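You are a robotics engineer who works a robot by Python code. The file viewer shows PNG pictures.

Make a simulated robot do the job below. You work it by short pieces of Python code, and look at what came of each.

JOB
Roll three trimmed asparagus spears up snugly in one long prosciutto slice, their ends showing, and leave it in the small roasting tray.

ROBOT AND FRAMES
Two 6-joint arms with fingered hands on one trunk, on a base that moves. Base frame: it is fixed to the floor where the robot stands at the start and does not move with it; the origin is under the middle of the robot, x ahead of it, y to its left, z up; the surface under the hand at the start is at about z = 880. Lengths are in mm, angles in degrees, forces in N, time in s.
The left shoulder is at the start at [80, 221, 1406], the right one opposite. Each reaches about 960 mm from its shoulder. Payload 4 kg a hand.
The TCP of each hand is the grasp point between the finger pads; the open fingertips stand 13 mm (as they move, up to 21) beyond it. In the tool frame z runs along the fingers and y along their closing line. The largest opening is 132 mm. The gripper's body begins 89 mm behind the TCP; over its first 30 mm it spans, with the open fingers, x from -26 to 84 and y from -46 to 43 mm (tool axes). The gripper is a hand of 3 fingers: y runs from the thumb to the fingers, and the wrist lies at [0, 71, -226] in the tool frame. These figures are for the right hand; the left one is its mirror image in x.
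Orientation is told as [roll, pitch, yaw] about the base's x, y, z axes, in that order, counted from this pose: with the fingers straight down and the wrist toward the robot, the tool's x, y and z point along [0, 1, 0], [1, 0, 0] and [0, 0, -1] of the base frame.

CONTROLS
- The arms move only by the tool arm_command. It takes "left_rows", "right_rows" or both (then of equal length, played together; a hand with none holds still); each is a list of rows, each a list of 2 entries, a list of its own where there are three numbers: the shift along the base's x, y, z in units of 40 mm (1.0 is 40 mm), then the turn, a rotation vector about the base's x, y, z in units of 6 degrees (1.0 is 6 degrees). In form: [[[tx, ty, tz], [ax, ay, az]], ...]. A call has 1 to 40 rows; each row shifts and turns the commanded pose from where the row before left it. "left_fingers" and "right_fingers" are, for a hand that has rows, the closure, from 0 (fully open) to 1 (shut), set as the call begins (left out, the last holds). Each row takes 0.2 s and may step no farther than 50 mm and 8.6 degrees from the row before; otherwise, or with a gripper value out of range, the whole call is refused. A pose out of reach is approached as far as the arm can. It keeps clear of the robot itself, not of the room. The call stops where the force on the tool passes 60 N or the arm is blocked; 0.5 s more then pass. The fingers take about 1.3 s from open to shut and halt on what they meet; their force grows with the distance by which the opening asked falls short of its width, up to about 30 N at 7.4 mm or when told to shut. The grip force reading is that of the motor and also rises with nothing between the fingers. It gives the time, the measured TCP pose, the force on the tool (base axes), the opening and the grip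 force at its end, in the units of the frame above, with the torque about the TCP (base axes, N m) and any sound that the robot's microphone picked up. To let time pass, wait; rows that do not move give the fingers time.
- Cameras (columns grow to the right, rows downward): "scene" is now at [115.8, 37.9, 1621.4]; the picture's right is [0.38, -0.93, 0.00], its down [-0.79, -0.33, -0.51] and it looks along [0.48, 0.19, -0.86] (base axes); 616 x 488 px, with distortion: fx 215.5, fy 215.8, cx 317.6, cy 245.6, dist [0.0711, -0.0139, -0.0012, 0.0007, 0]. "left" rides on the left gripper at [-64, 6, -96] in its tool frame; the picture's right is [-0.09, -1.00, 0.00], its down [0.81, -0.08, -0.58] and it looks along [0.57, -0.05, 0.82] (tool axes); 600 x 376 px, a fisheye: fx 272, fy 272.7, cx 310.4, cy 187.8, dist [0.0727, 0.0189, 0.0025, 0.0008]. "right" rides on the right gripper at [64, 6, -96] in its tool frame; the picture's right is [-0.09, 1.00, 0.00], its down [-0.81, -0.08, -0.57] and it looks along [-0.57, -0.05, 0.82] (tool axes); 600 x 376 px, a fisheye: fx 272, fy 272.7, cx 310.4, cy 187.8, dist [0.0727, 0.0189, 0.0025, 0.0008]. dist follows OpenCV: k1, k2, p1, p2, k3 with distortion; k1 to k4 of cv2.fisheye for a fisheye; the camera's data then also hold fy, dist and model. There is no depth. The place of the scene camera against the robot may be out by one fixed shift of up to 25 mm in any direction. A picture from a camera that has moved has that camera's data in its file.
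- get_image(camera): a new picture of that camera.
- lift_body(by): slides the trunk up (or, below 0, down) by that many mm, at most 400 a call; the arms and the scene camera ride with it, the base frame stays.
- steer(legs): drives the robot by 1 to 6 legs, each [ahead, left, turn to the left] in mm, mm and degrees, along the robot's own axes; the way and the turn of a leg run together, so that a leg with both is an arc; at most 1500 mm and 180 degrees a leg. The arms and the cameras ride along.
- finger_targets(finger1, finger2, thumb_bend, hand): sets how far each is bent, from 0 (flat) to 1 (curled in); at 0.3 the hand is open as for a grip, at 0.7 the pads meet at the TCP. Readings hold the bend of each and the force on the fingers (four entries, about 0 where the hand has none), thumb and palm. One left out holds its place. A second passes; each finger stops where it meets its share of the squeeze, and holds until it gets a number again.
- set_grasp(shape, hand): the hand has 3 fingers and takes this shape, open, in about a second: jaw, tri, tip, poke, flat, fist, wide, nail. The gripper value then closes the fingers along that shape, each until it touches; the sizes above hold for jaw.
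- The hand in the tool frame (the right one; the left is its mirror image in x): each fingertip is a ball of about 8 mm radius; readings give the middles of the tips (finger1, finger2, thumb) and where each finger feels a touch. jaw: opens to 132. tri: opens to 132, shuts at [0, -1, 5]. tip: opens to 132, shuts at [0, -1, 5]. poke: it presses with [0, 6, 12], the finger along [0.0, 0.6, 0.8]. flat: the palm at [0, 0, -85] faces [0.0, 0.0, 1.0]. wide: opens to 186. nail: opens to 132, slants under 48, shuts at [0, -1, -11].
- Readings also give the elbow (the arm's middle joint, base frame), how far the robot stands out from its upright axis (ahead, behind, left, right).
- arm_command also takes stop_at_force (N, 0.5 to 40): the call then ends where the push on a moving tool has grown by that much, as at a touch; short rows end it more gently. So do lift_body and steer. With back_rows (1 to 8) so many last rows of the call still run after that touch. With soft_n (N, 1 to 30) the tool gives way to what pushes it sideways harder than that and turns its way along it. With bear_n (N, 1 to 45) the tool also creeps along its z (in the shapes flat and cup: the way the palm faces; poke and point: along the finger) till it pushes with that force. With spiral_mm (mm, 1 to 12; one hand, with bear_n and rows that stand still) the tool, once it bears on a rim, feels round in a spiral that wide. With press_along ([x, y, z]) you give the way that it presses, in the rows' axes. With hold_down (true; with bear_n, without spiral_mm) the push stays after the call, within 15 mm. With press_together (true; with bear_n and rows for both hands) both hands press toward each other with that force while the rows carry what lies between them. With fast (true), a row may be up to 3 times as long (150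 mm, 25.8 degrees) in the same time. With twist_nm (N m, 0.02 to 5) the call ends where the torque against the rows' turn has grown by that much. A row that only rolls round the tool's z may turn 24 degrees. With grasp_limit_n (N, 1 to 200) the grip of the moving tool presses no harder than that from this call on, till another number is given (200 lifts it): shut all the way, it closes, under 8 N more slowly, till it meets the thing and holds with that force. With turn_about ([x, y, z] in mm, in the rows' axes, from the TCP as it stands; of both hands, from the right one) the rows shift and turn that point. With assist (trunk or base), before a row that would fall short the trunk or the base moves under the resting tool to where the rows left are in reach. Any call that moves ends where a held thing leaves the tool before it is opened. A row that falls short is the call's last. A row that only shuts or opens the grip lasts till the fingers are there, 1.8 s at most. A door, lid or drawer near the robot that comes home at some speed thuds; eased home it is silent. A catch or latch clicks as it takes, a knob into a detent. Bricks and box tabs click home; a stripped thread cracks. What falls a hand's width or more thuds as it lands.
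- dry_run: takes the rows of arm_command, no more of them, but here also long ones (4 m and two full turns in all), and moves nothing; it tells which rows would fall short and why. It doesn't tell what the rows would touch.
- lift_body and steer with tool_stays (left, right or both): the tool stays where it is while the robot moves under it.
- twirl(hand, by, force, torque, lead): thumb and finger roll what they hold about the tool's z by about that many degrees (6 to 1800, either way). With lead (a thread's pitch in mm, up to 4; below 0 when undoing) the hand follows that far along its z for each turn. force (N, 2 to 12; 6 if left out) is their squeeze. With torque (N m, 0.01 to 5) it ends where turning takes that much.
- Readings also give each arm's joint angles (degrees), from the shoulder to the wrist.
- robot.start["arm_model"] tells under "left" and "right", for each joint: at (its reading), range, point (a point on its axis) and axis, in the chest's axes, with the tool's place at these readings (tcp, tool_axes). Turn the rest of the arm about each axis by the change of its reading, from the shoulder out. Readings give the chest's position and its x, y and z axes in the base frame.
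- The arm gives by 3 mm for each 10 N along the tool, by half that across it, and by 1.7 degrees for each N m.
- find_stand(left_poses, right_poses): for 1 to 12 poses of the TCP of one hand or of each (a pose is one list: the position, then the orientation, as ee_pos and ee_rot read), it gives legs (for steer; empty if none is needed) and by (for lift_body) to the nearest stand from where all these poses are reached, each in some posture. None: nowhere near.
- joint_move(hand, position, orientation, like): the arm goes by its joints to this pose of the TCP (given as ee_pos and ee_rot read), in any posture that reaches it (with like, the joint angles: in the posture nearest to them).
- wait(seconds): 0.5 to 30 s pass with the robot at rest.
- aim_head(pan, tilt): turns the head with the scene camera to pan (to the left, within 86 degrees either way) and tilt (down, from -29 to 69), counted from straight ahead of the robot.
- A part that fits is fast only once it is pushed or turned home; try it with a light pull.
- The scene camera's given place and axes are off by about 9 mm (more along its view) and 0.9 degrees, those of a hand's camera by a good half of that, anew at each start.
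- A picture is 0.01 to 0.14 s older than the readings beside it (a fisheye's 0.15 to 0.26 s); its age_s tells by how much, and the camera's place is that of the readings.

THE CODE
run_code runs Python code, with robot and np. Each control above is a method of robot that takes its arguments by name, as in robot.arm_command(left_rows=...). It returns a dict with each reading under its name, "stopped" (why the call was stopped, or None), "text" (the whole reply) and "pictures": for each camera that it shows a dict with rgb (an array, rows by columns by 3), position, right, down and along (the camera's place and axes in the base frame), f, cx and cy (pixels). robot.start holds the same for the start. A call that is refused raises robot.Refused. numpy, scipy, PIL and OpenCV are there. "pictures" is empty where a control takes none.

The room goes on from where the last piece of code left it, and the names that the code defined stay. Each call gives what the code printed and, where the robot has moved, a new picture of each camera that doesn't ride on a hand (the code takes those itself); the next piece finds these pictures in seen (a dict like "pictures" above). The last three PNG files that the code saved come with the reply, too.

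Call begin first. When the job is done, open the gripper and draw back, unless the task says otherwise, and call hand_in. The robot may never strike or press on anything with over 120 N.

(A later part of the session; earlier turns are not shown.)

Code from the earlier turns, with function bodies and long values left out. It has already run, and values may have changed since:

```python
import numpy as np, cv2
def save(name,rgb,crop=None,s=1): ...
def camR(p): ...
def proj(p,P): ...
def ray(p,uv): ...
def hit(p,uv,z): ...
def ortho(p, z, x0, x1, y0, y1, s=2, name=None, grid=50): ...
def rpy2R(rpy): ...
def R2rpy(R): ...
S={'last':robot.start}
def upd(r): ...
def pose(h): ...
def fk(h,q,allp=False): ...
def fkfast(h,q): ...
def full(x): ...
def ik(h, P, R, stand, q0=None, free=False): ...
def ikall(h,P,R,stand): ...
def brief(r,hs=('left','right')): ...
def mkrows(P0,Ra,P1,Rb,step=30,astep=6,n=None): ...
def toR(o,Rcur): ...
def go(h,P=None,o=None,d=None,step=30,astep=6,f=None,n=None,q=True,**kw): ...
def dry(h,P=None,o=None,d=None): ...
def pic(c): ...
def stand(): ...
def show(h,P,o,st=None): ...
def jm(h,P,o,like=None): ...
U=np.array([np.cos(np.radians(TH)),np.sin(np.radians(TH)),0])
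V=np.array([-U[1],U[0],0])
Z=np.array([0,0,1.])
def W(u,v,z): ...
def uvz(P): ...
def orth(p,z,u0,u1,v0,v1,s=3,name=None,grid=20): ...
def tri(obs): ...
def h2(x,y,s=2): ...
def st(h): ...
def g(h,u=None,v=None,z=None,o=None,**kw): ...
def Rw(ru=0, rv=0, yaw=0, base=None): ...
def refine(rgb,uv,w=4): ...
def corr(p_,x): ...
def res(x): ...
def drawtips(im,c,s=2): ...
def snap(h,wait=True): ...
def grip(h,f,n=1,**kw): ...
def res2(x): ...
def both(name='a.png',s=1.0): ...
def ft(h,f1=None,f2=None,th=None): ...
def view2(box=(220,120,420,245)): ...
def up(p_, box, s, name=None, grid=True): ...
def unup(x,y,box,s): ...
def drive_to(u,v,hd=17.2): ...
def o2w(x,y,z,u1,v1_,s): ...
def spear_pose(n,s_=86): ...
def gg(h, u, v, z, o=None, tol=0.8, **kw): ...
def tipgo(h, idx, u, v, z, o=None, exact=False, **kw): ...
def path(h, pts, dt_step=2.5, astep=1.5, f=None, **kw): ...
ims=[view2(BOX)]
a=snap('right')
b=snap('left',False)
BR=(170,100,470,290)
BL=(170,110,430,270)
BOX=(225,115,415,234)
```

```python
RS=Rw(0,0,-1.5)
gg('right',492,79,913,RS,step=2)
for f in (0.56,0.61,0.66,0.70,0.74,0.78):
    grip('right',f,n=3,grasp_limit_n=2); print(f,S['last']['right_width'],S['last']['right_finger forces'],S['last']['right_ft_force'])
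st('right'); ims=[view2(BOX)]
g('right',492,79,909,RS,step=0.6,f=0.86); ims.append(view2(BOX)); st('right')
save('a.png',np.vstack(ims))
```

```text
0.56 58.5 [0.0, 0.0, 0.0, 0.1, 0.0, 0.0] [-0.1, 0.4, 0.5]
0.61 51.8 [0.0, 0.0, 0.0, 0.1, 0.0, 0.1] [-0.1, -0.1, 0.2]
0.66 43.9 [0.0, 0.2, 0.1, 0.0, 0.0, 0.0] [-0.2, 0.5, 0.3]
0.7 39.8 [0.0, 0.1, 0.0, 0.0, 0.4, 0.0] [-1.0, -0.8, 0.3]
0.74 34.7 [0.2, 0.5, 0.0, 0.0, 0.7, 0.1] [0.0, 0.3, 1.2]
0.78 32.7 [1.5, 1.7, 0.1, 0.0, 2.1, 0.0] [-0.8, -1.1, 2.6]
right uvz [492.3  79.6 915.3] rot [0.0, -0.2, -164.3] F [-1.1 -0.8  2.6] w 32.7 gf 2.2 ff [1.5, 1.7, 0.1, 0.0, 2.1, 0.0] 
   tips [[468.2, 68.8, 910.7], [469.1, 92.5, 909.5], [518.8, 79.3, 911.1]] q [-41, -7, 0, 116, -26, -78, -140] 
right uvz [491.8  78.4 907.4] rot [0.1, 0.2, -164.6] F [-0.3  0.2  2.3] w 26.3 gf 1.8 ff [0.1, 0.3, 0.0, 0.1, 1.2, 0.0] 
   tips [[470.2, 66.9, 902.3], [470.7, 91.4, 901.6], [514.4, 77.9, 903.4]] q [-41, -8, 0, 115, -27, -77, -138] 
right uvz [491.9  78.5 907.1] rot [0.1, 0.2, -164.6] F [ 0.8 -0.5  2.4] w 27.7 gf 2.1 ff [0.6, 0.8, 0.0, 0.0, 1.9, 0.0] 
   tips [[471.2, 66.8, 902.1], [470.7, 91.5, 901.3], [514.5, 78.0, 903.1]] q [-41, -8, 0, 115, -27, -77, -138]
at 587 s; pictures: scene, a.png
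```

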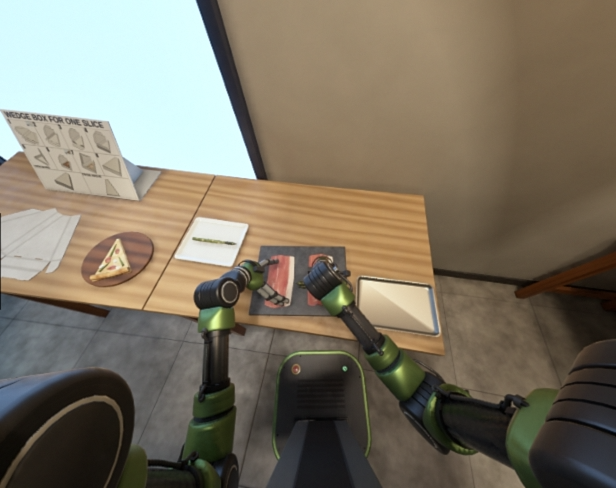

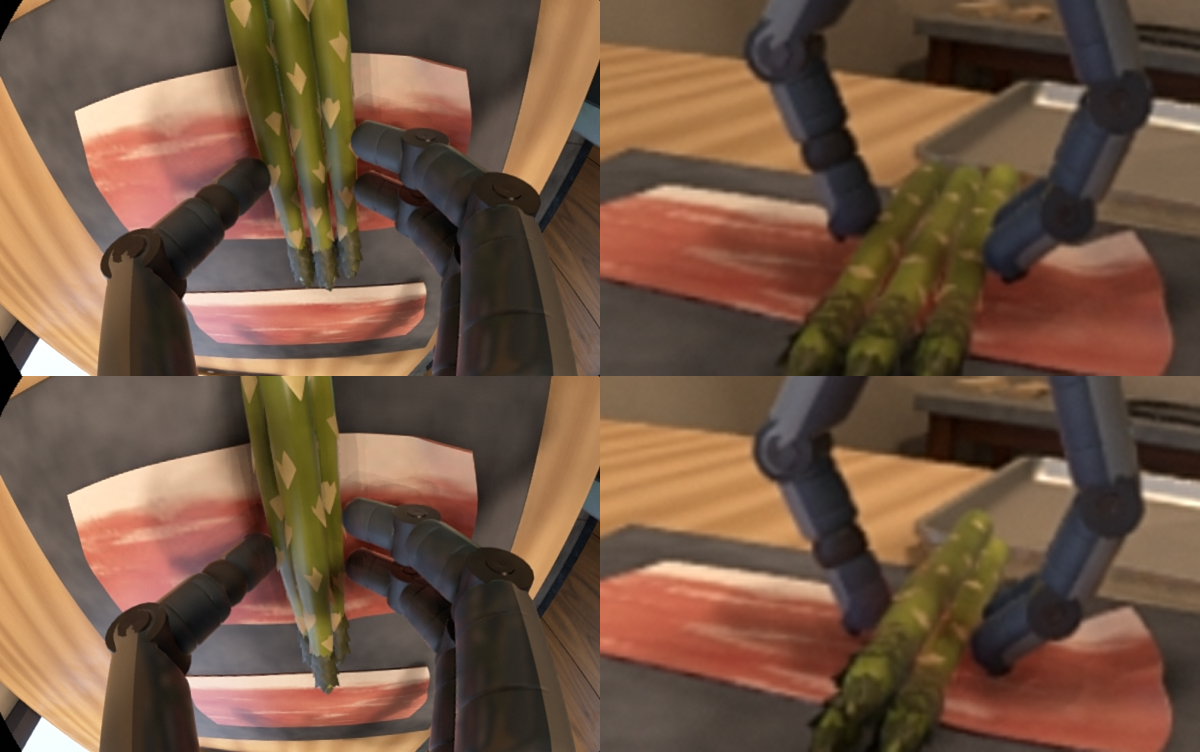

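```python
g('right',492,78.5,908.8,RS,n=2,quiet=True)
grip('right',0.72,n=5)
g('right',z=942,step=3,quiet=True)
RP=Rw(0,0,0)
gg('right',429,72,940,RP,f=0.8,step=8,grasp_limit_n=5)
gg('right',429,72,910,RP,step=2.5); st('right')
BOX=(235,120,435,245)
ims=[view2(BOX)]
g('right',429,72,905,step=0.8,stop_at_force=1.5)
g('right',433,72,uvz(pose('right')[0])[2]+0.3,n=4)
grip('right',0.9,n=4,grasp_limit_n=5); st('right')
ims.append(view2(BOX)); save('a.png',np.vstack(ims))
```

```text
right uvz [492.   77.4 907. ] rot [0.1, 0.3, -164.6] F [0.5 0.  1.4] w 26.5 gf 1.9 ff [0.5, 0.8, 0.0, 0.0, 2.1, 0.0] 
   tips [[471.4, 65.7, 901.9], [472.7, 89.6, 901.5], [514.7, 76.9, 903.0]] q [-41, -8, 0, 115, -27, -77, -138] STOP stopped in row 2 (right hand): the held thing left the tool; the commanded pose is now the measured one
right uvz [427.9  71.2 909.8] rot [0.3, 0.0, -163.4] F [0.2 0.1 0.2] w 26.3 gf 0.0 ff [0.0, 0.0, 0.0, 0.1, 0.1, 0.1] 
   tips [[406.6, 59.6, 904.3], [406.7, 83.4, 904.7], [449.3, 70.7, 905.5]] q [-48, -15, 0, 122, -30, -79, -133] 
right uvz [429.6  72.5 908.9] rot [0.3, 0.1, -163.4] F [ 0.7 -1.2  1.3] w 26.2 gf 0.0 ff [0.0, 0.0, 0.1, 0.0, 0.0, 0.0] 
   tips [[408.3, 60.9, 903.3], [408.4, 84.7, 903.8], [451.0, 72.0, 904.6]] q [-48, -15, 0, 122, -30, -79, -133] STOP stopped in row 5 (right hand): the force on the tool changed by as much as was asked; the commanded pose now lies on the row's line, as far along as the tool got
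right uvz [432.3  70.8 907.3] rot [0.3, 0.0, -163.3] F [-0.8  1.5 -0.3] w 26.2 gf 0.1 ff [0.0, 0.1, 0.1, 0.1, 0.1, 0.0] 
   tips [[411.0, 59.2, 901.8], [411.1, 83.0, 902.2], [453.7, 70.4, 903.0]] q [-48, -15, 0, 122, -29, -79, -134] 
right uvz [432.6  70.9 907.8] rot [0.3, 0.0, -163.4] F [-0.4  0.3  0.4] w 12.5 gf 0.0 ff [0.1, 0.1, 0.0, 0.0, 0.0, 0.0] 
   tips [[417.5, 59.2, 901.7], [419.2, 82.7, 903.3], [446.8, 71.2, 903.5]] q [-48, -15, 0, 122, -29, -79, -134] STOP stopped in row 3 (right hand): the held thing left the tool; the commanded pose is now the measured one
at 606 s; pictures: scene, a.png
```

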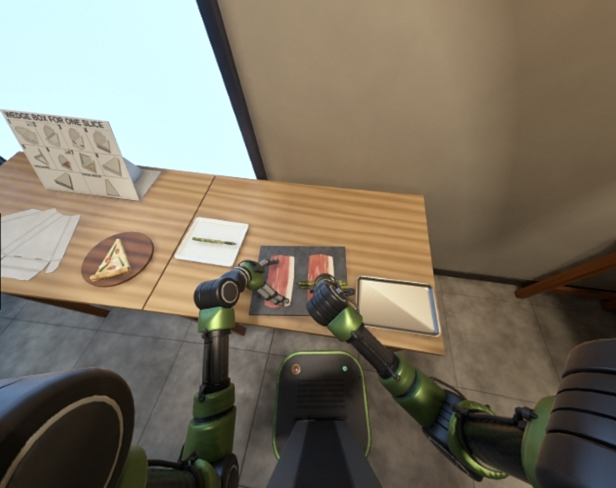

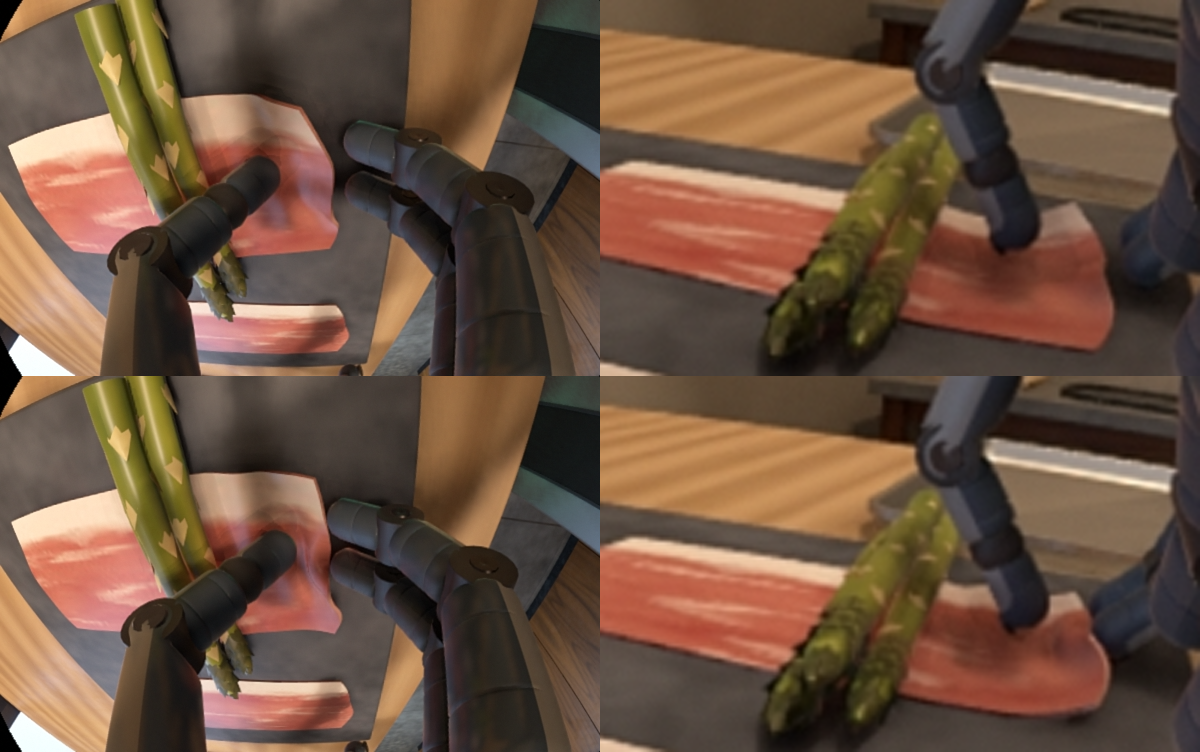

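```python
up(S['R'],(170,100,400,300),4.5,'a.png'); up(S['L'],(340,170,430,240),9,'b.png')
```

```text
at 606 s; pictures: a.png, b.png
```

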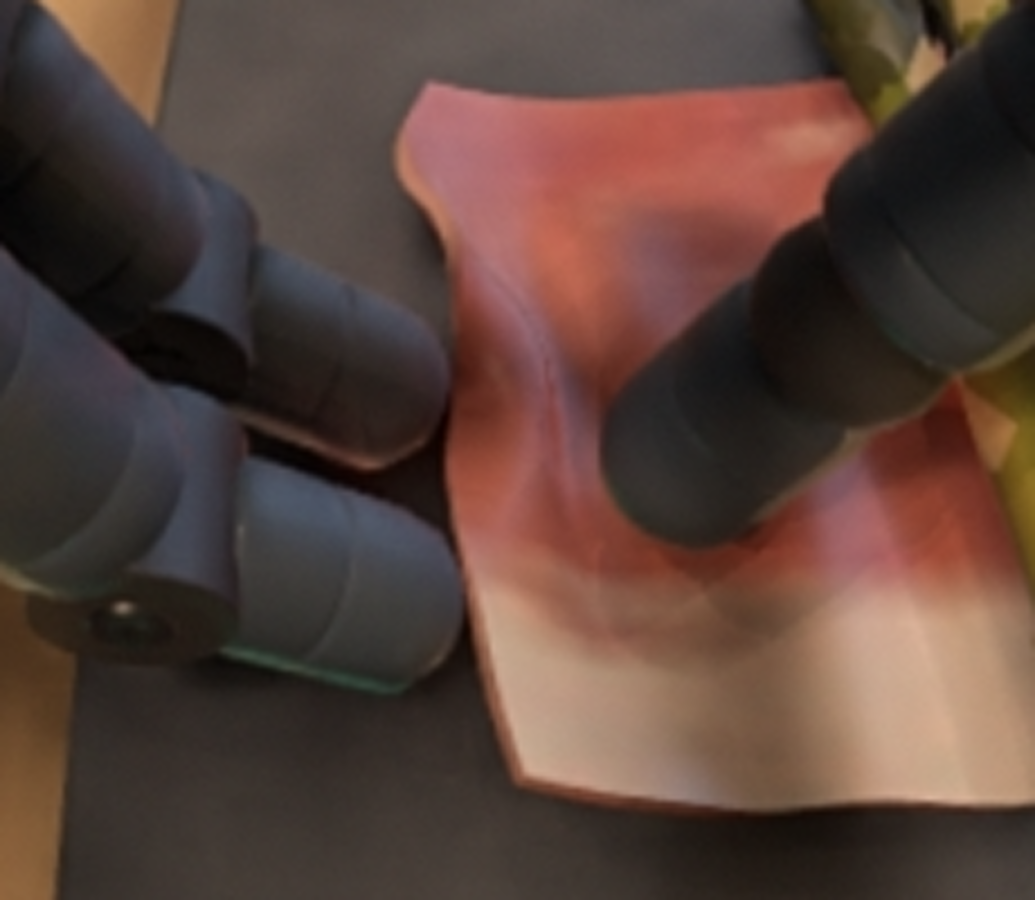

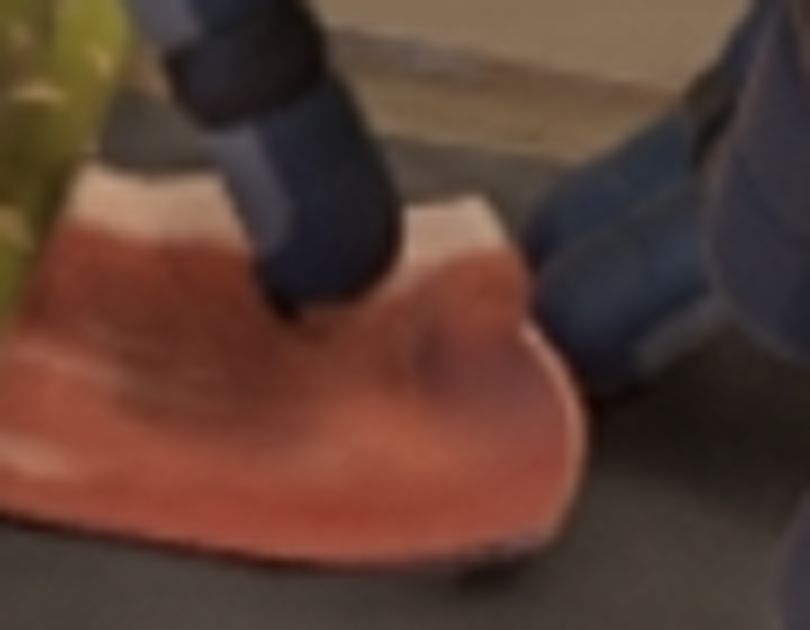

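```python
def tcp_for(idx,u,v,z,R,w):
    # TCP that puts the thumb (2) or the fingers' middle ('f') at u,v,z for opening w (jaw)
    y=(w+16.4)/2
    t=np.array([0,-y,3.8]) if idx==2 else np.array([0,y,5.0])
    return uvz(W(u,v,z)-R@t)
def wf(w): return 1-w/131.8
def zoom2(bR=(190,110,390,235),bL=(320,150,440,225)):
    a=snap('right'); b=snap('left',False); S['R'],S['L']=a,b
    f=lambda p_,bx: cv2.resize(p_['rgb'][::-1,::-1][bx[1]:bx[3],bx[0]:bx[2]],(600,376),interpolation=cv2.INTER_CUBIC)
    return np.hstack([f(a,bR),f(b,bL)])
R1=Rw(0,12,0); g('right',*tcp_for(2,447,71,904,R1,12.5),R1,n=8); 
bR=(180,130,420,280); bL=(320,155,440,230)
ims=[zoom2(bR,bL)]
R1=Rw(0,20,0); g('right',*tcp_for(2,447,71,904.5,R1,6),R1,n=6,f=wf(6)); ims.append(zoom2(bR,bL))
save('a.png',np.vstack(ims))
```

```text
right uvz [434.1  71.5 911.5] rot [0.0, -11.8, -163.1] F [-0.1  0.4  0.7] w 12.5 gf 0.1 ff [0.0, 0.0, 0.0, 0.1, 0.0, 0.1] 
   tips [[418.8, 59.7, 909.2], [420.0, 83.2, 910.0], [449.3, 72.0, 903.8]] q [-41, -9, 0, 119, -18, -88, -142] 
right uvz [435.9  70.2 912.7] rot [0.1, -20.1, -163.0] F [0.5 0.9 1.7] w 5.5 gf 0.1 ff [0.0, 0.0, 0.0, 0.0, 0.1, 0.1] 
   tips [[423.9, 58.4, 911.7], [423.9, 82.3, 911.5], [446.2, 70.1, 904.5]] q [-36, -5, 0, 115, -12, -94, -146]
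at 611 s; pictures: scene, a.png
```

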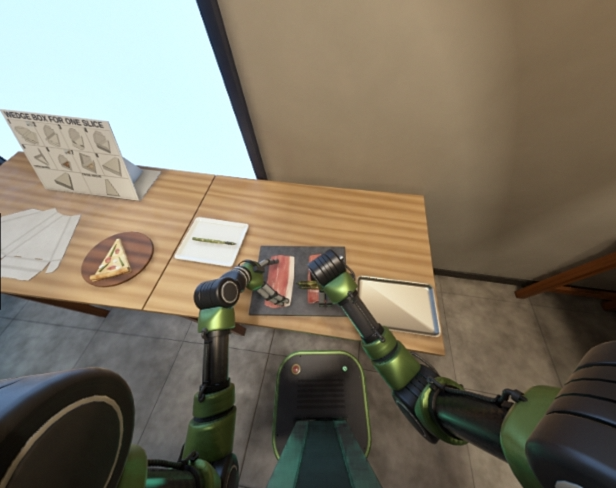

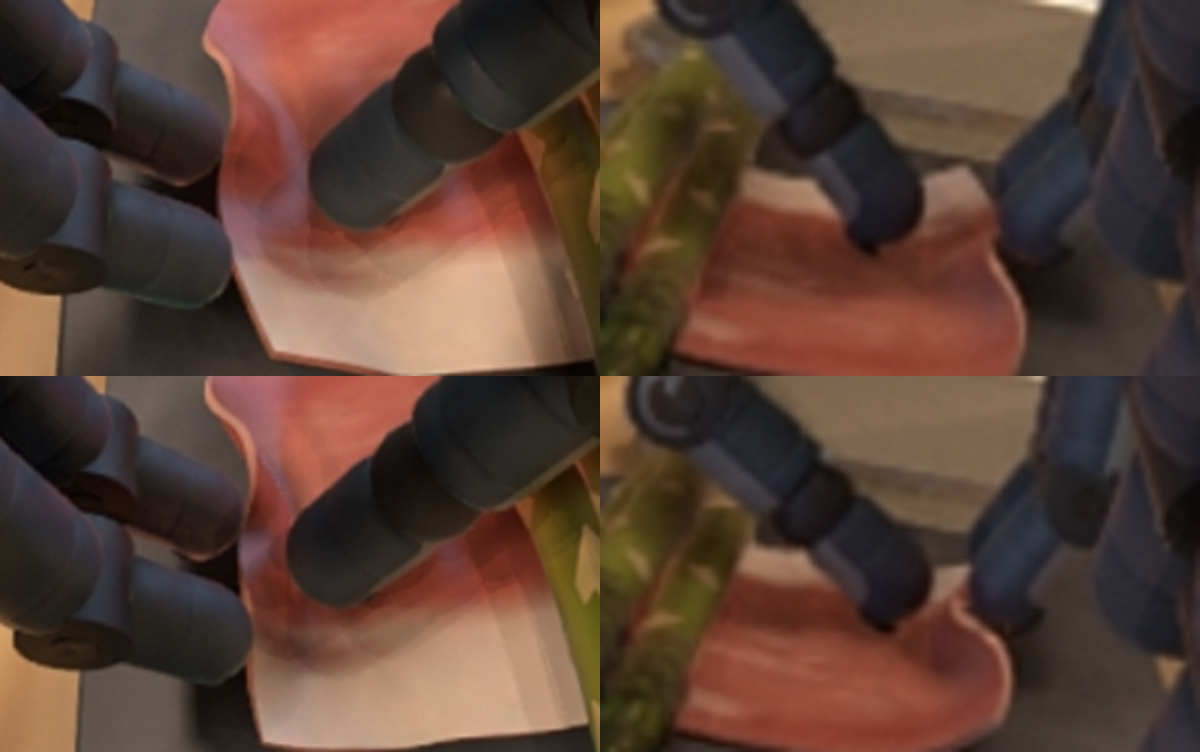

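```python
R1=Rw(0,18,0); g('right',*tcp_for(2,445,71,904.3,R1,1.5),R1,n=3,f=wf(1.5),quiet=True)
R1=Rw(0,8,0); g('right',*tcp_for(2,446,71,904,R1,1.5),R1,n=6); ims=[zoom2(bR,bL)]
R1=Rw(0,0,0); g('right',*tcp_for(2,447,71,904,R1,1.5),R1,n=6); ims.append(zoom2(bR,bL))
save('a.png',np.vstack(ims))
```

```text
right uvz [437.3  71.8 907.8] rot [-0.2, -7.8, -162.9] F [-0.5 -0.5  3.3] w 0.0 gf 4.7 ff [0.0, 0.1, 0.0, 0.1, 0.0, 0.0] 
   tips [[432.6, 59.1, 903.0], [433.5, 84.1, 903.4], [442.1, 71.9, 903.6]] q [-42, -11, 0, 119, -21, -84, -140] 
right uvz [438.7  70.6 908.8] rot [-0.1, -0.3, -163.0] F [0.5 0.9 1.8] w 0.0 gf 5.6 ff [0.1, 0.1, 0.1, 0.0, 0.0, 0.0] 
   tips [[434.7, 57.9, 903.5], [435.6, 82.9, 903.9], [444.0, 70.7, 905.3]] q [-46, -14, 0, 121, -28, -78, -135]
at 617 s; pictures: scene, a.png
```

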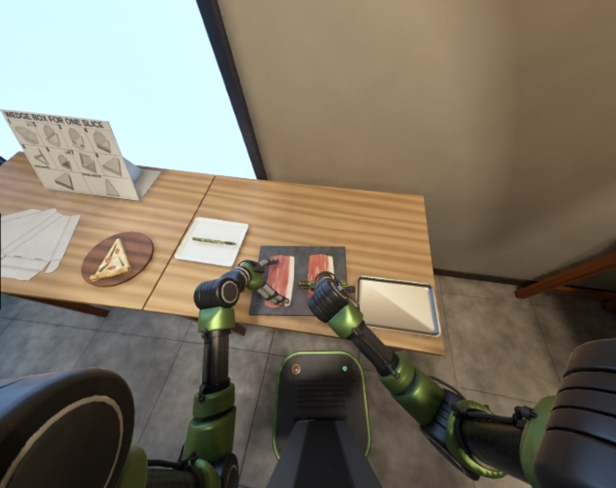

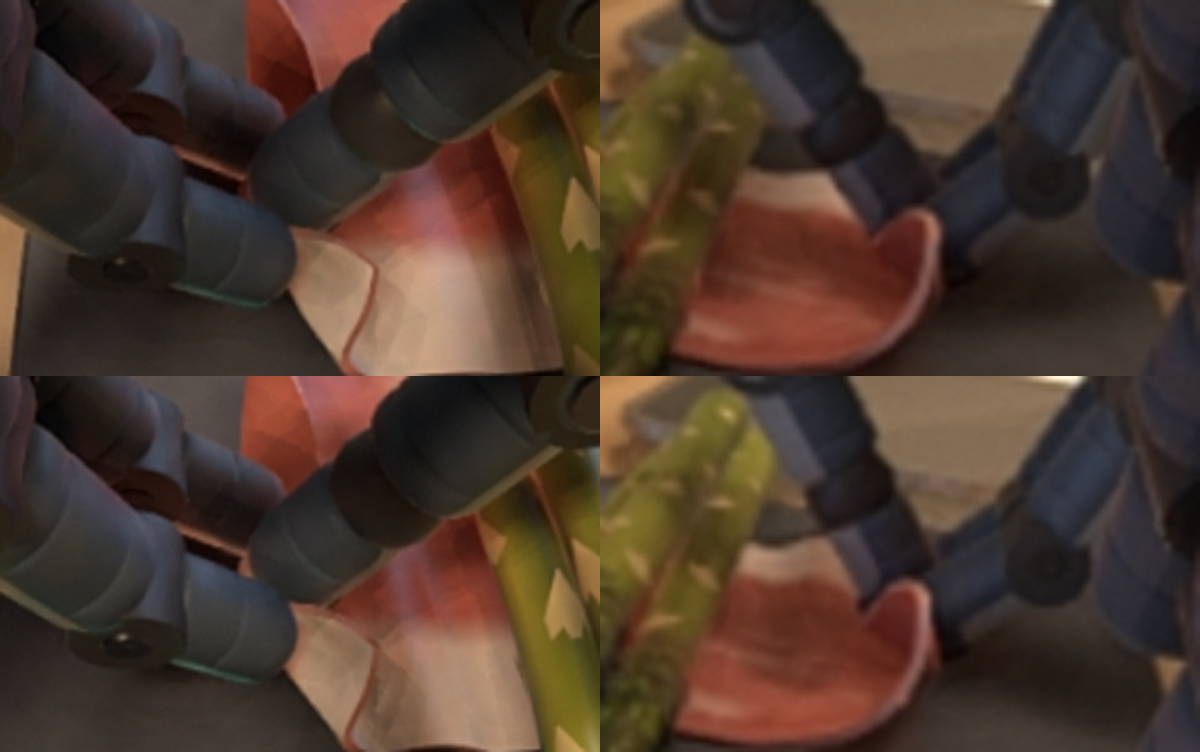

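```python
g('right',440,71,922,RP,step=2.5); ims=[zoom2(bR,(300,140,460,240))]
save('a.png',np.vstack(ims))
```

```text
right uvz [438.9  69.9 921.3] rot [0.1, 0.3, -163.0] F [-0.6  0.5 -0.4] w 0.0 gf 4.9 ff [0.0, 0.0, 0.0, 0.0, 0.1, 0.0] 
   tips [[435.0, 57.2, 916.0], [435.8, 82.2, 916.4], [444.2, 70.0, 917.8]] q [-46, -14, 0, 123, -28, -80, -136]
at 619 s; pictures: scene, a.png
```

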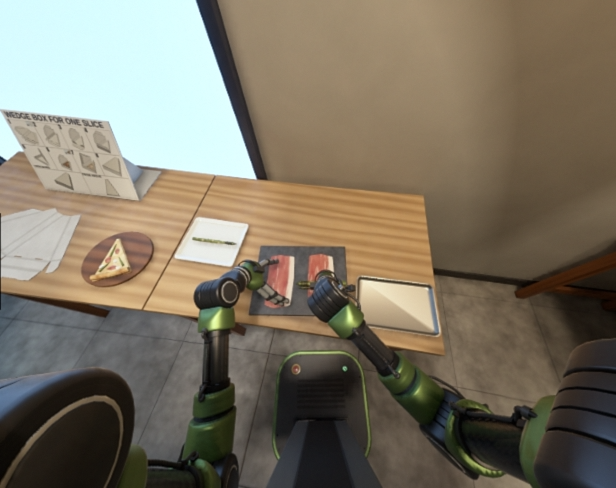

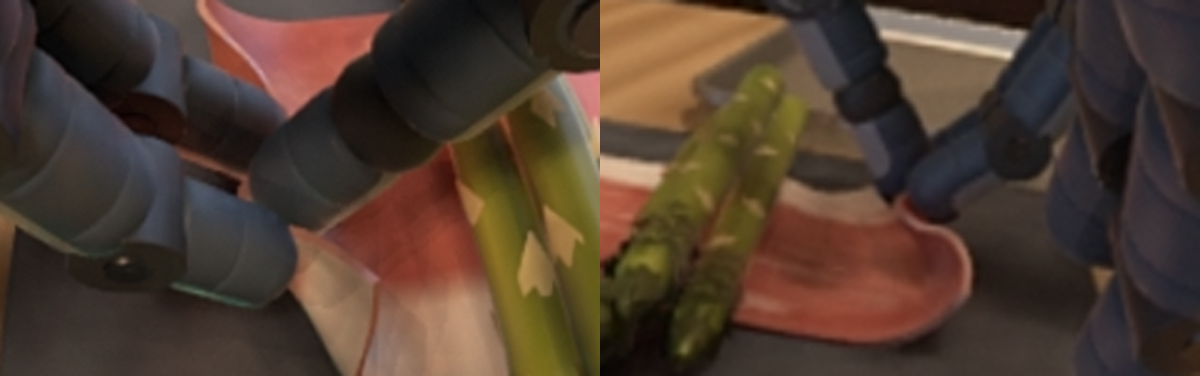

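```python
g('right',446,71,912,RP,step=2,quiet=True)
g('right',448,71,905,step=0.8,stop_at_force=2.5); ims=[zoom2(bR,(300,140,460,240))]
upd(robot.wait(seconds=2))
g('right',440,71,911,RP,step=2,quiet=True)
grip('right',0.8,n=5)
g('right',z=945,step=3,quiet=True)
g('right',425,55,950,Rw(15,0,-10),f=0.0,step=8,astep=4,grasp_limit_n=200,quiet=True)
ims.append(zoom2((170,100,470,288),(300,140,460,240)))
save('a.png',np.vstack(ims))
```

```text
right uvz [447.2  70.7 908.3] rot [0.1, 0.3, -163.0] F [-0.5  0.1  1.9] w 0.0 gf 5.3 ff [0.0, 0.0, 0.0, 0.0, 0.0, 0.0] 
   tips [[443.3, 58.0, 903.0], [444.1, 83.0, 903.4], [452.5, 70.8, 904.8]] q [-45, -14, 0, 121, -28, -78, -136] STOP stopped in row 7 (right hand): the force on the tool changed by as much as was asked; the commanded pose now lies on the row's line, as far along as the tool got
at 633 s; pictures: scene, a.png
```

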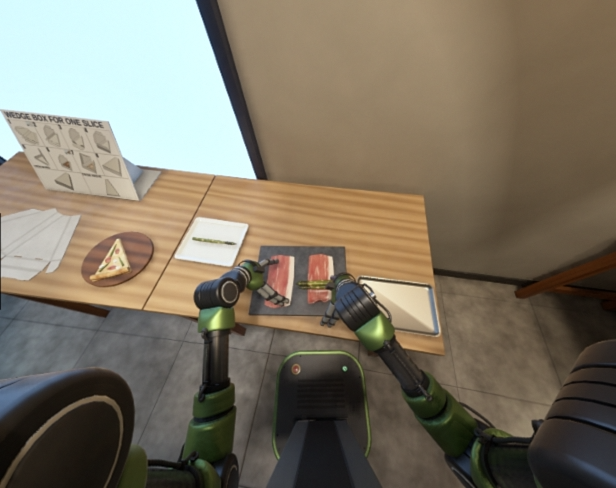

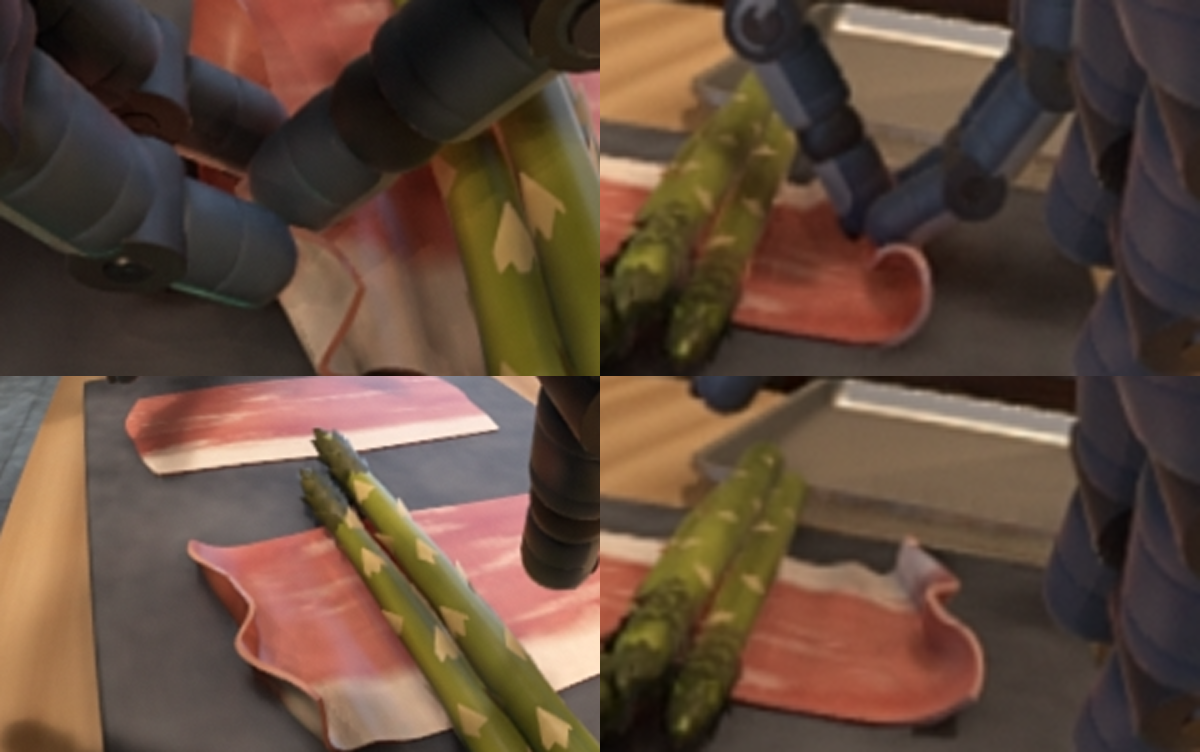

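```python
a=S['R']; b=S['L']
def unz(x,y,bx,off=(0,0)): 
    sx=600/(bx[2]-bx[0]); sy=376/(bx[3]-bx[1]); return np.array([599-(bx[0]+(x-off[0]+.5)/sx-.5),375-(bx[1]+(y-off[1]+.5)/sy-.5)])
b1=(170,100,470,288); b2=(300,140,460,240)
for n,pa_,pb_ in [('right corner',(323,698),(911,538)),('left corner',(197,541),(975,697)),('thumb wave',(238,645),(955,583)),('finger wave',(251,605),(928,595))]:
    X,e=tri([(a,unz(*pa_,b1,(0,376))),(b,unz(*pb_,b2,(600,376)))]); print(n,uvz(X).round(1),e)
g('right',455,95,965,Rw(-8,0,-2),step=8,astep=4,quiet=True)
a=snap('right'); orth(a,905,400,540,-10,200,4.5,'b.png'); print(uvz(a['position']))
```

```text
right corner [443.6  48.4 909.1] [2.8, 1.3]
left corner [428.8 129.2 901.1] [2.1, 1.9]
thumb wave [430.3  74.  906.3] [0.3, 0.2]
finger wave [437.9  87.4 906.7] [0.2, 0.1]
[ 450.38004955   49.50870536 1061.72909416]
at 635 s; pictures: scene, b.png
```

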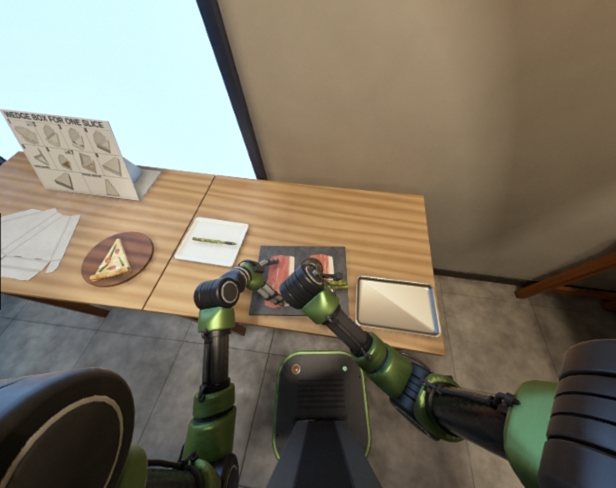

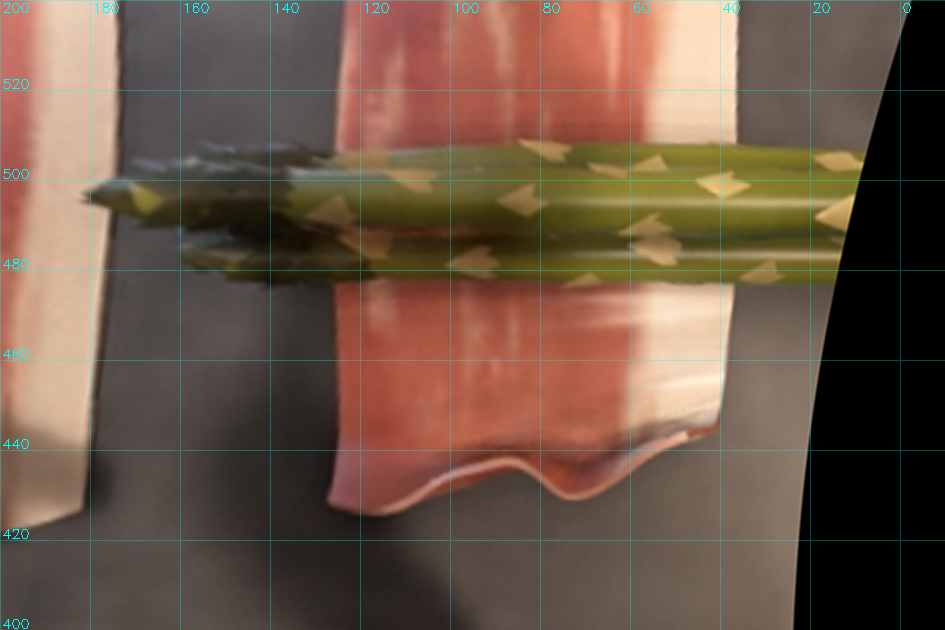

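```python
gg('right',435,85,940,RP,f=0.84,step=8,astep=3,grasp_limit_n=3)
show('left',W(525,215,940),Rw(-45,0,18))
g('left',525,215,940,Rw(-45,0,18),step=8,astep=3)
gg('right',435,85,909.5,RP,step=2.5); st('right')
def side(p_,uc,zc,vc=110,hw=55,hh=34.5,size=(600,376)):
    # view resampled on the plane v=vc; u to the right, z up
    us=uc-hw+(np.arange(size[0])+.5)*2*hw/size[0]; zs=zc+hh-(np.arange(size[1])+.5)*2*hh/size[1]
    UU,ZZ=np.meshgrid(us,zs); P=UU[...,None]*U+vc*V+ZZ[...,None]*Z
    uv=proj(p_,P.reshape(-1,3)).astype(np.float32)
    im=cv2.remap(p_['rgb'],uv[:,0].reshape(size[::-1]),uv[:,1].reshape(size[::-1]),cv2.INTER_CUBIC)
    im=(255*(im/255.)**0.8).astype(np.uint8)
    for u in range(int(np.ceil((uc-hw)/10)*10),int(uc+hw)+1,10):
        x=int((u-uc+hw)*size[0]/2/hw); cv2.line(im,(x,size[1]-8),(x,size[1]),(0,255,255),1)
        if u%20==0: cv2.putText(im,str(u),(x-14,size[1]-11),0,.42,(0,255,255),1)
    for z in range(int(np.ceil((zc-hh)/10)*10),int(zc+hh)+1,10):
        y=int((zc+hh-z)*size[1]/2/hh); cv2.line(im,(0,y),(8,y),(0,255,255),1); cv2.putText(im,str(z),(10,y+4),0,.42,(0,255,255),1)
    return im
def V2(uc=480,bR=(150,90,450,278),vc=128):
    a=snap('right'); b=snap('left',False); S['R'],S['L']=a,b
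    A=cv2.resize(a['rgb'][::-1,::-1][bR[1]:bR[3],bR[0]:bR[2]],(600,376),interpolation=cv2.INTER_CUBIC)
    return np.hstack([A,side(b,uc,912,vc)])
ims=[V2(470)]
g('right',441,85,909.5,RP,n=5,f=0.93,quiet=True)
grip('right',1.0,n=6,grasp_limit_n=3); st('right'); ims.append(V2(470)); save('a.png',np.vstack(ims)); print(uvz(S['L']['position']))
```

```text
left [439. 359. 940.] [  45.    0. -145.] [([10, -22, 0, 121, -145, 52, 15], 19), ([10, -22, 0, 121, 35, -52, -165], 7)]
left uvz [525.  214.5 941.8] rot [45.1, 0.1, -145.2] F [-0.7  0.3  0. ] w 131.7 gf 0.1 ff [0.1, 0.0, 0.1, 0.0, 0.0, 0.0] 
   tips [[452.9, 196.1, 929.1], [458.9, 180.2, 946.5], [597.3, 235.2, 939.5]] q [8, -22, 0, 121, 34, -51, -163] 
right uvz [435.3  85.5 911.2] rot [0.3, -0.2, -162.9] F [-0.2 -0.4 -0.2] w 20.1 gf 0.1 ff [0.0, 0.0, 0.1, 0.1, 0.1, 0.1] 
   tips [[416.3, 72.9, 905.7], [417.8, 97.5, 906.0], [455.5, 85.4, 906.5]] q [-49, -13, 0, 120, -30, -80, -133] 
right uvz [442.3  84.1 909. ] rot [-0.2, 0.2, -162.9] F [0.2 0.1 1.8] w 0.1 gf 3.5 ff [0.1, 0.1, 0.0, 0.0, 0.0, 0.1] 
   tips [[436.5, 72.3, 901.8], [437.7, 96.0, 903.3], [449.2, 83.8, 904.1]] q [-48, -13, 0, 120, -29, -79, -134] 
[482.46611887 324.8752259  965.08495966]
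at 647 s; pictures: scene, a.png
```

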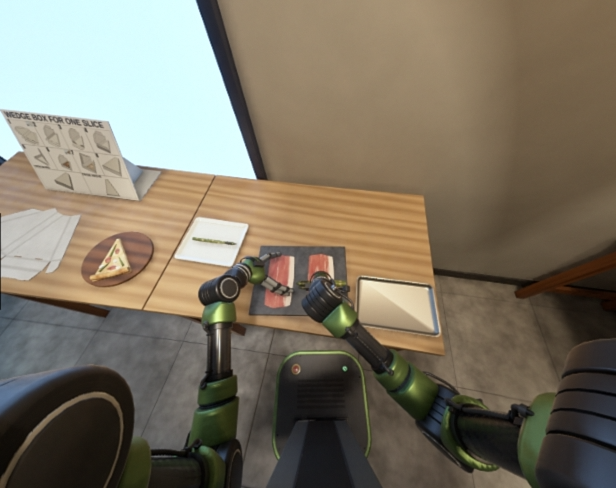

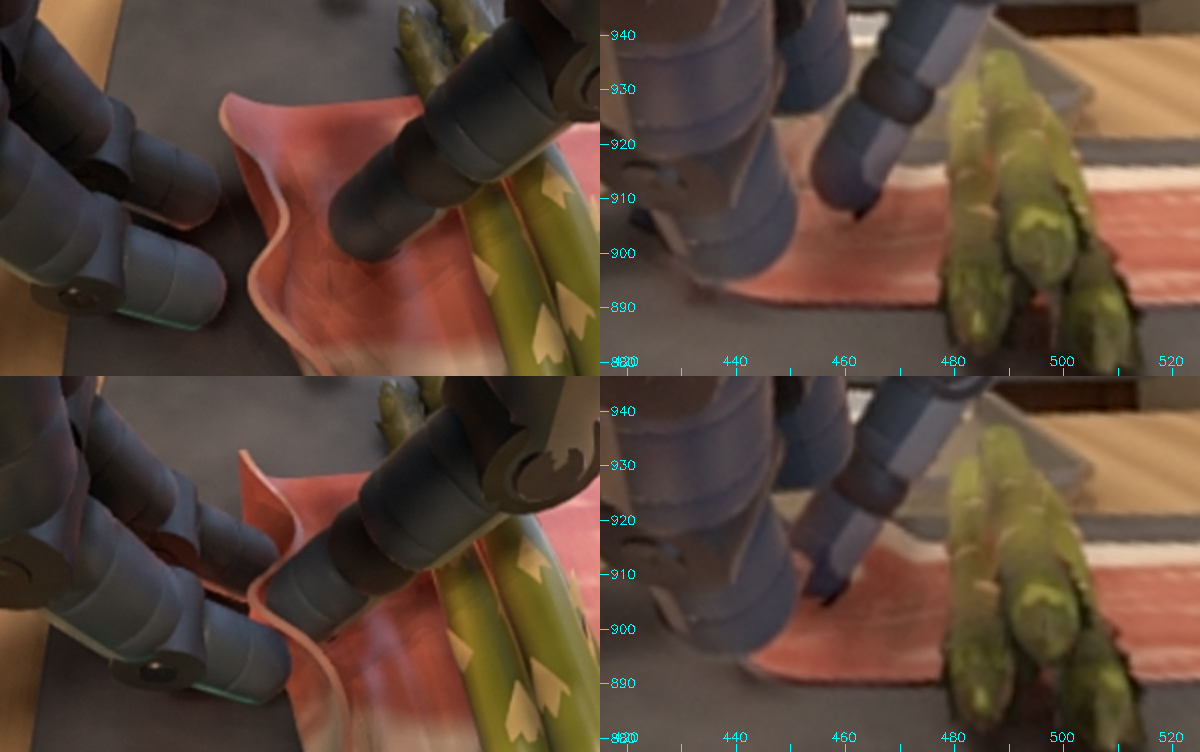

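```python
ft('left',0,0,0)
path('right',[(443,84,921,RP),(452,84,935,Rw(0,3,0)),(468,84,942,Rw(0,9,0)),(484,84,940,Rw(0,15,0))])
ims=[V2(485)]
path('right',[(500,84,935.5,Rw(0,20,0))],dt_step=2)
ims.append(V2(485)); save('a.png',np.vstack(ims))
```

```text
right uvz [483.7  85.6 940.2] rot [0.2, -15.0, -162.9] F [-0.4 -0.7 -0.7] w 0.1 gf 2.9 ff [0.0, 0.0, 0.0, 0.0, 0.0, 0.0] 
   tips [[476.3, 73.8, 934.9], [477.2, 97.9, 935.7], [489.1, 85.3, 933.7]] q [-36, 1, 0, 114, -15, -94, -148] 
right uvz [499.   84.3 937.2] rot [0.1, -20.1, -163.3] F [0.  0.  1.4] w 0.1 gf 3.3 ff [0.0, 0.0, 0.0, 0.0, 0.8, 0.0] 
   tips [[490.7, 72.5, 931.5], [492.2, 96.6, 933.3], [503.7, 84.0, 930.2]] q [-32, 5, 0, 108, -11, -96, -150]
at 657 s; pictures: scene, a.png
```

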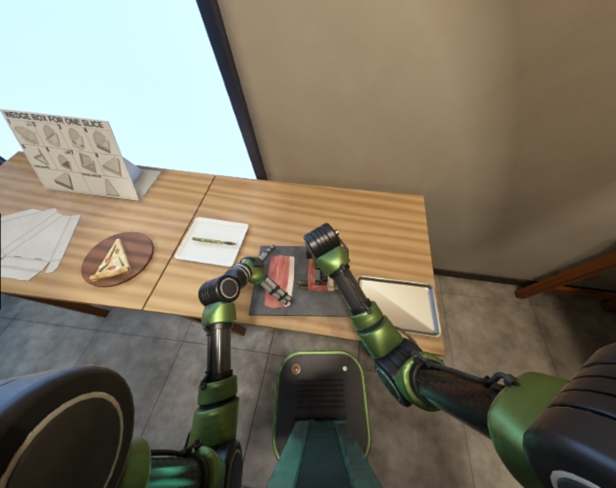

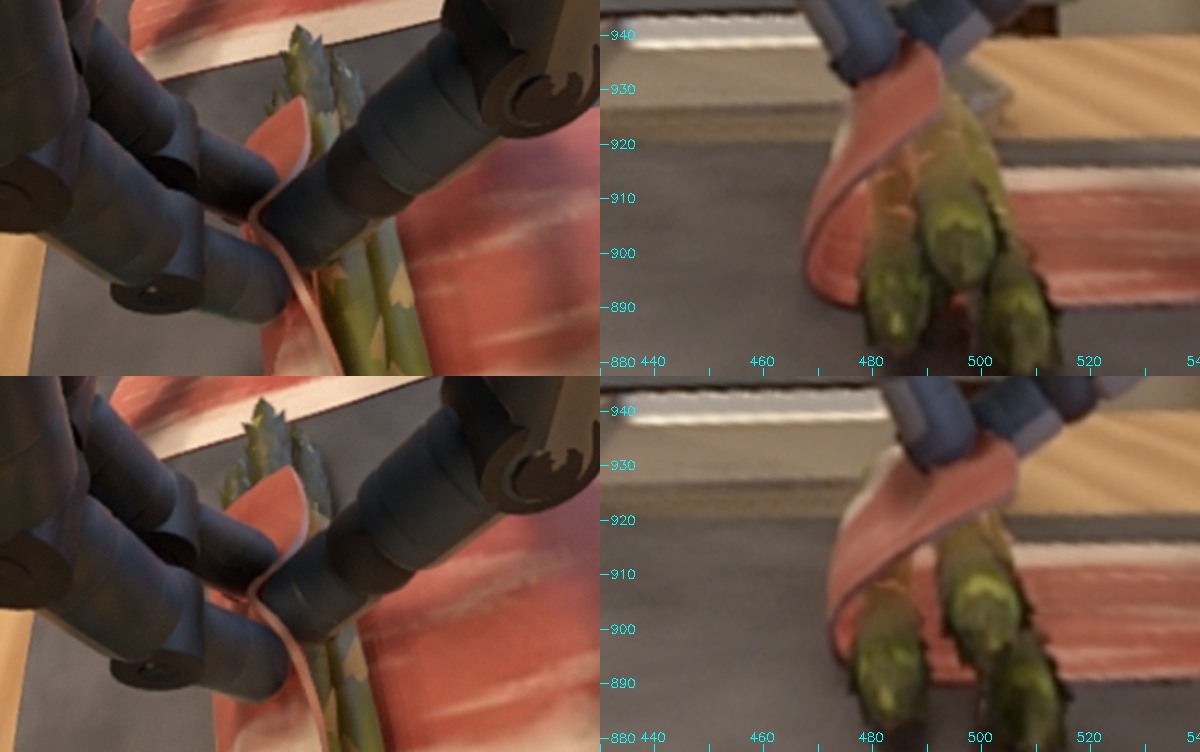

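```python
path('right',[(495,84,938,Rw(0,20,0)),(495,84,942,Rw(0,20,0))],dt_step=1)
ims=[V2(490)]; save('a.png',np.vstack(ims))
```

```text
right uvz [495.9  83.2 940. ] rot [0.0, -20.1, -163.3] F [-0.1  0.3 -0.1] w 0.1 gf 2.8 ff [0.0, 0.0, 0.0, 0.1, 0.1, 0.0] 
   tips [[487.8, 71.5, 935.9], [489.1, 95.6, 936.1], [500.7, 82.9, 933.0]] q [-33, 4, 0, 109, -11, -97, -150]
at 661 s; pictures: scene, a.png
```

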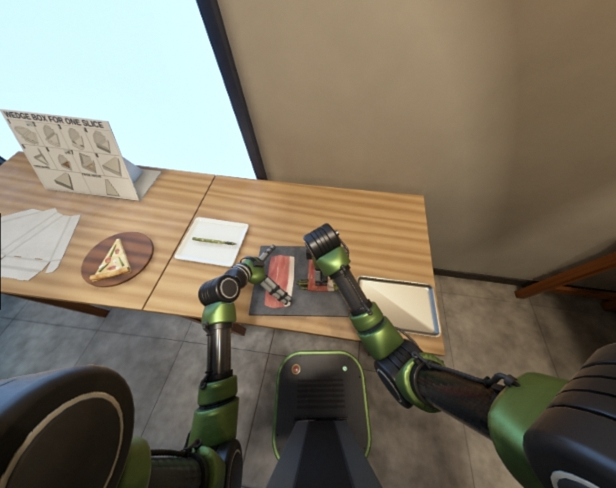

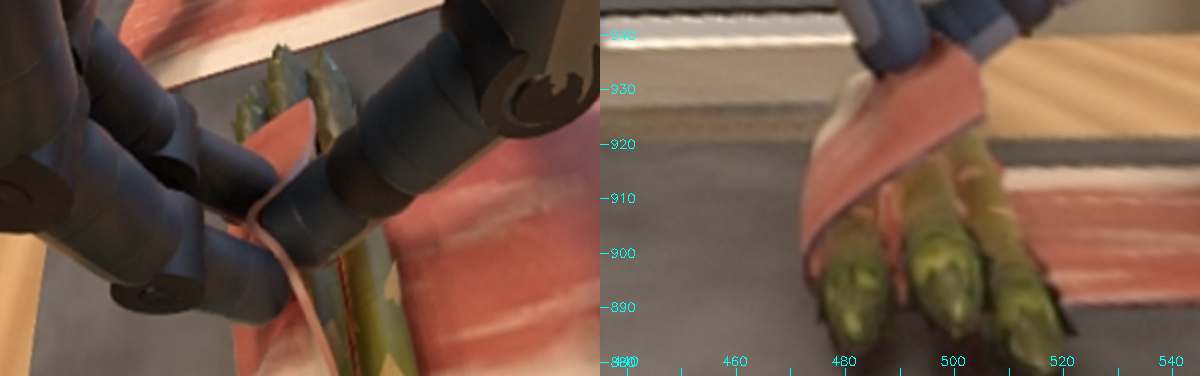

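```python
path('right',[(503,84,934,Rw(0,20,0)),(510,84,929,Rw(0,20,0))],dt_step=1.5)
ims=[V2(500)]
path('right',[(520,84,927.5,Rw(0,20,0))],dt_step=1.2)
ims.append(V2(500)); save('a.png',np.vstack(ims))
```

```text
right uvz [510.5  82.7 929.7] rot [-0.1, -20.2, -162.8] F [ 1.  -0.5 -0.3] w 0.1 gf 3.1 ff [0.0, 0.0, 0.1, 0.0, 0.1, 0.0] 
   tips [[502.5, 70.8, 925.6], [503.6, 95.0, 925.9], [515.3, 82.4, 922.7]] q [-32, 6, 0, 106, -10, -94, -151] 
right uvz [518.   83.9 927.8] rot [0.0, -19.9, -162.8] F [-0.2  0.4  0. ] w 0.1 gf 2.9 ff [0.0, 0.1, 0.1, 0.0, 0.1, 0.0] 
   tips [[510.0, 72.1, 923.7], [511.1, 96.2, 923.9], [522.8, 83.6, 920.8]] q [-31, 7, 0, 104, -10, -94, -151]
at 667 s; pictures: scene, a.png
```

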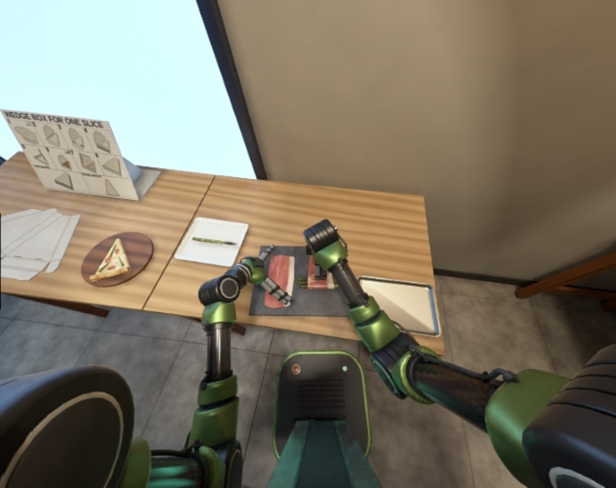

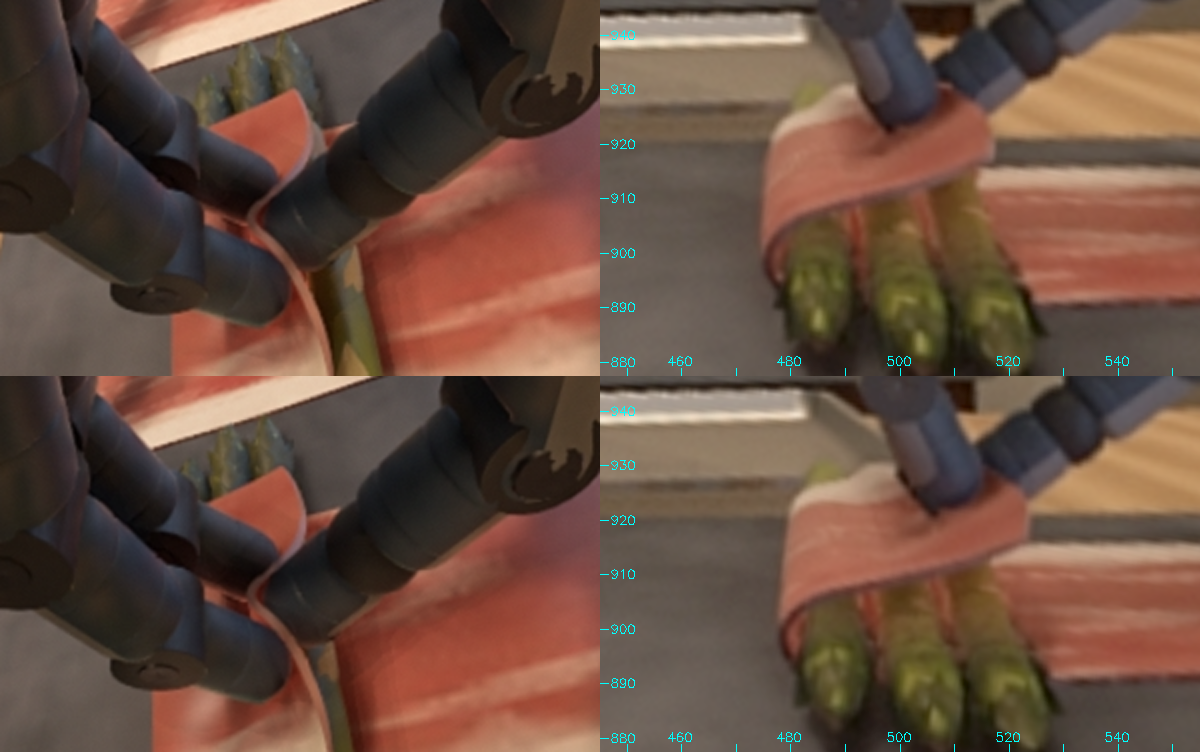

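```python
path('right',[(524,84,927,Rw(0,20,0))],dt_step=1.2)
r=ft('right',0.7,0.7,0.58); upd(robot.wait(seconds=2.5)); st('right'); print(S['last']['right_bend'])
ims=[V2(505)]; save('a.png',np.vstack(ims))
```

```text
right uvz [525.2  86.  925.8] rot [-0.1, -20.1, -162.8] F [ 0.3  0.5 -0.3] w 0.1 gf 3.2 ff [0.0, 0.0, 0.1, 0.0, 0.0, 0.0] 
   tips [[516.4, 74.7, 920.0], [518.3, 98.3, 921.9], [530.0, 85.7, 918.8]] q [-31, 8, 0, 103, -10, -93, -151] 
right uvz [525.5  86.  926. ] rot [0.0, -20.0, -162.7] F [ 0.2 -0.5 -0.5] w 15.5 gf 0.0 ff [0.0, 0.1, 0.0, 0.1, 0.0, 0.1] 
   tips [[512.0, 74.2, 922.3], [514.5, 98.8, 923.6], [539.8, 87.0, 914.3]] q [-31, 8, 0, 103, -10, -93, -151] 
[0.67, 0.69, 0.67]
at 673 s; pictures: scene, a.png
```

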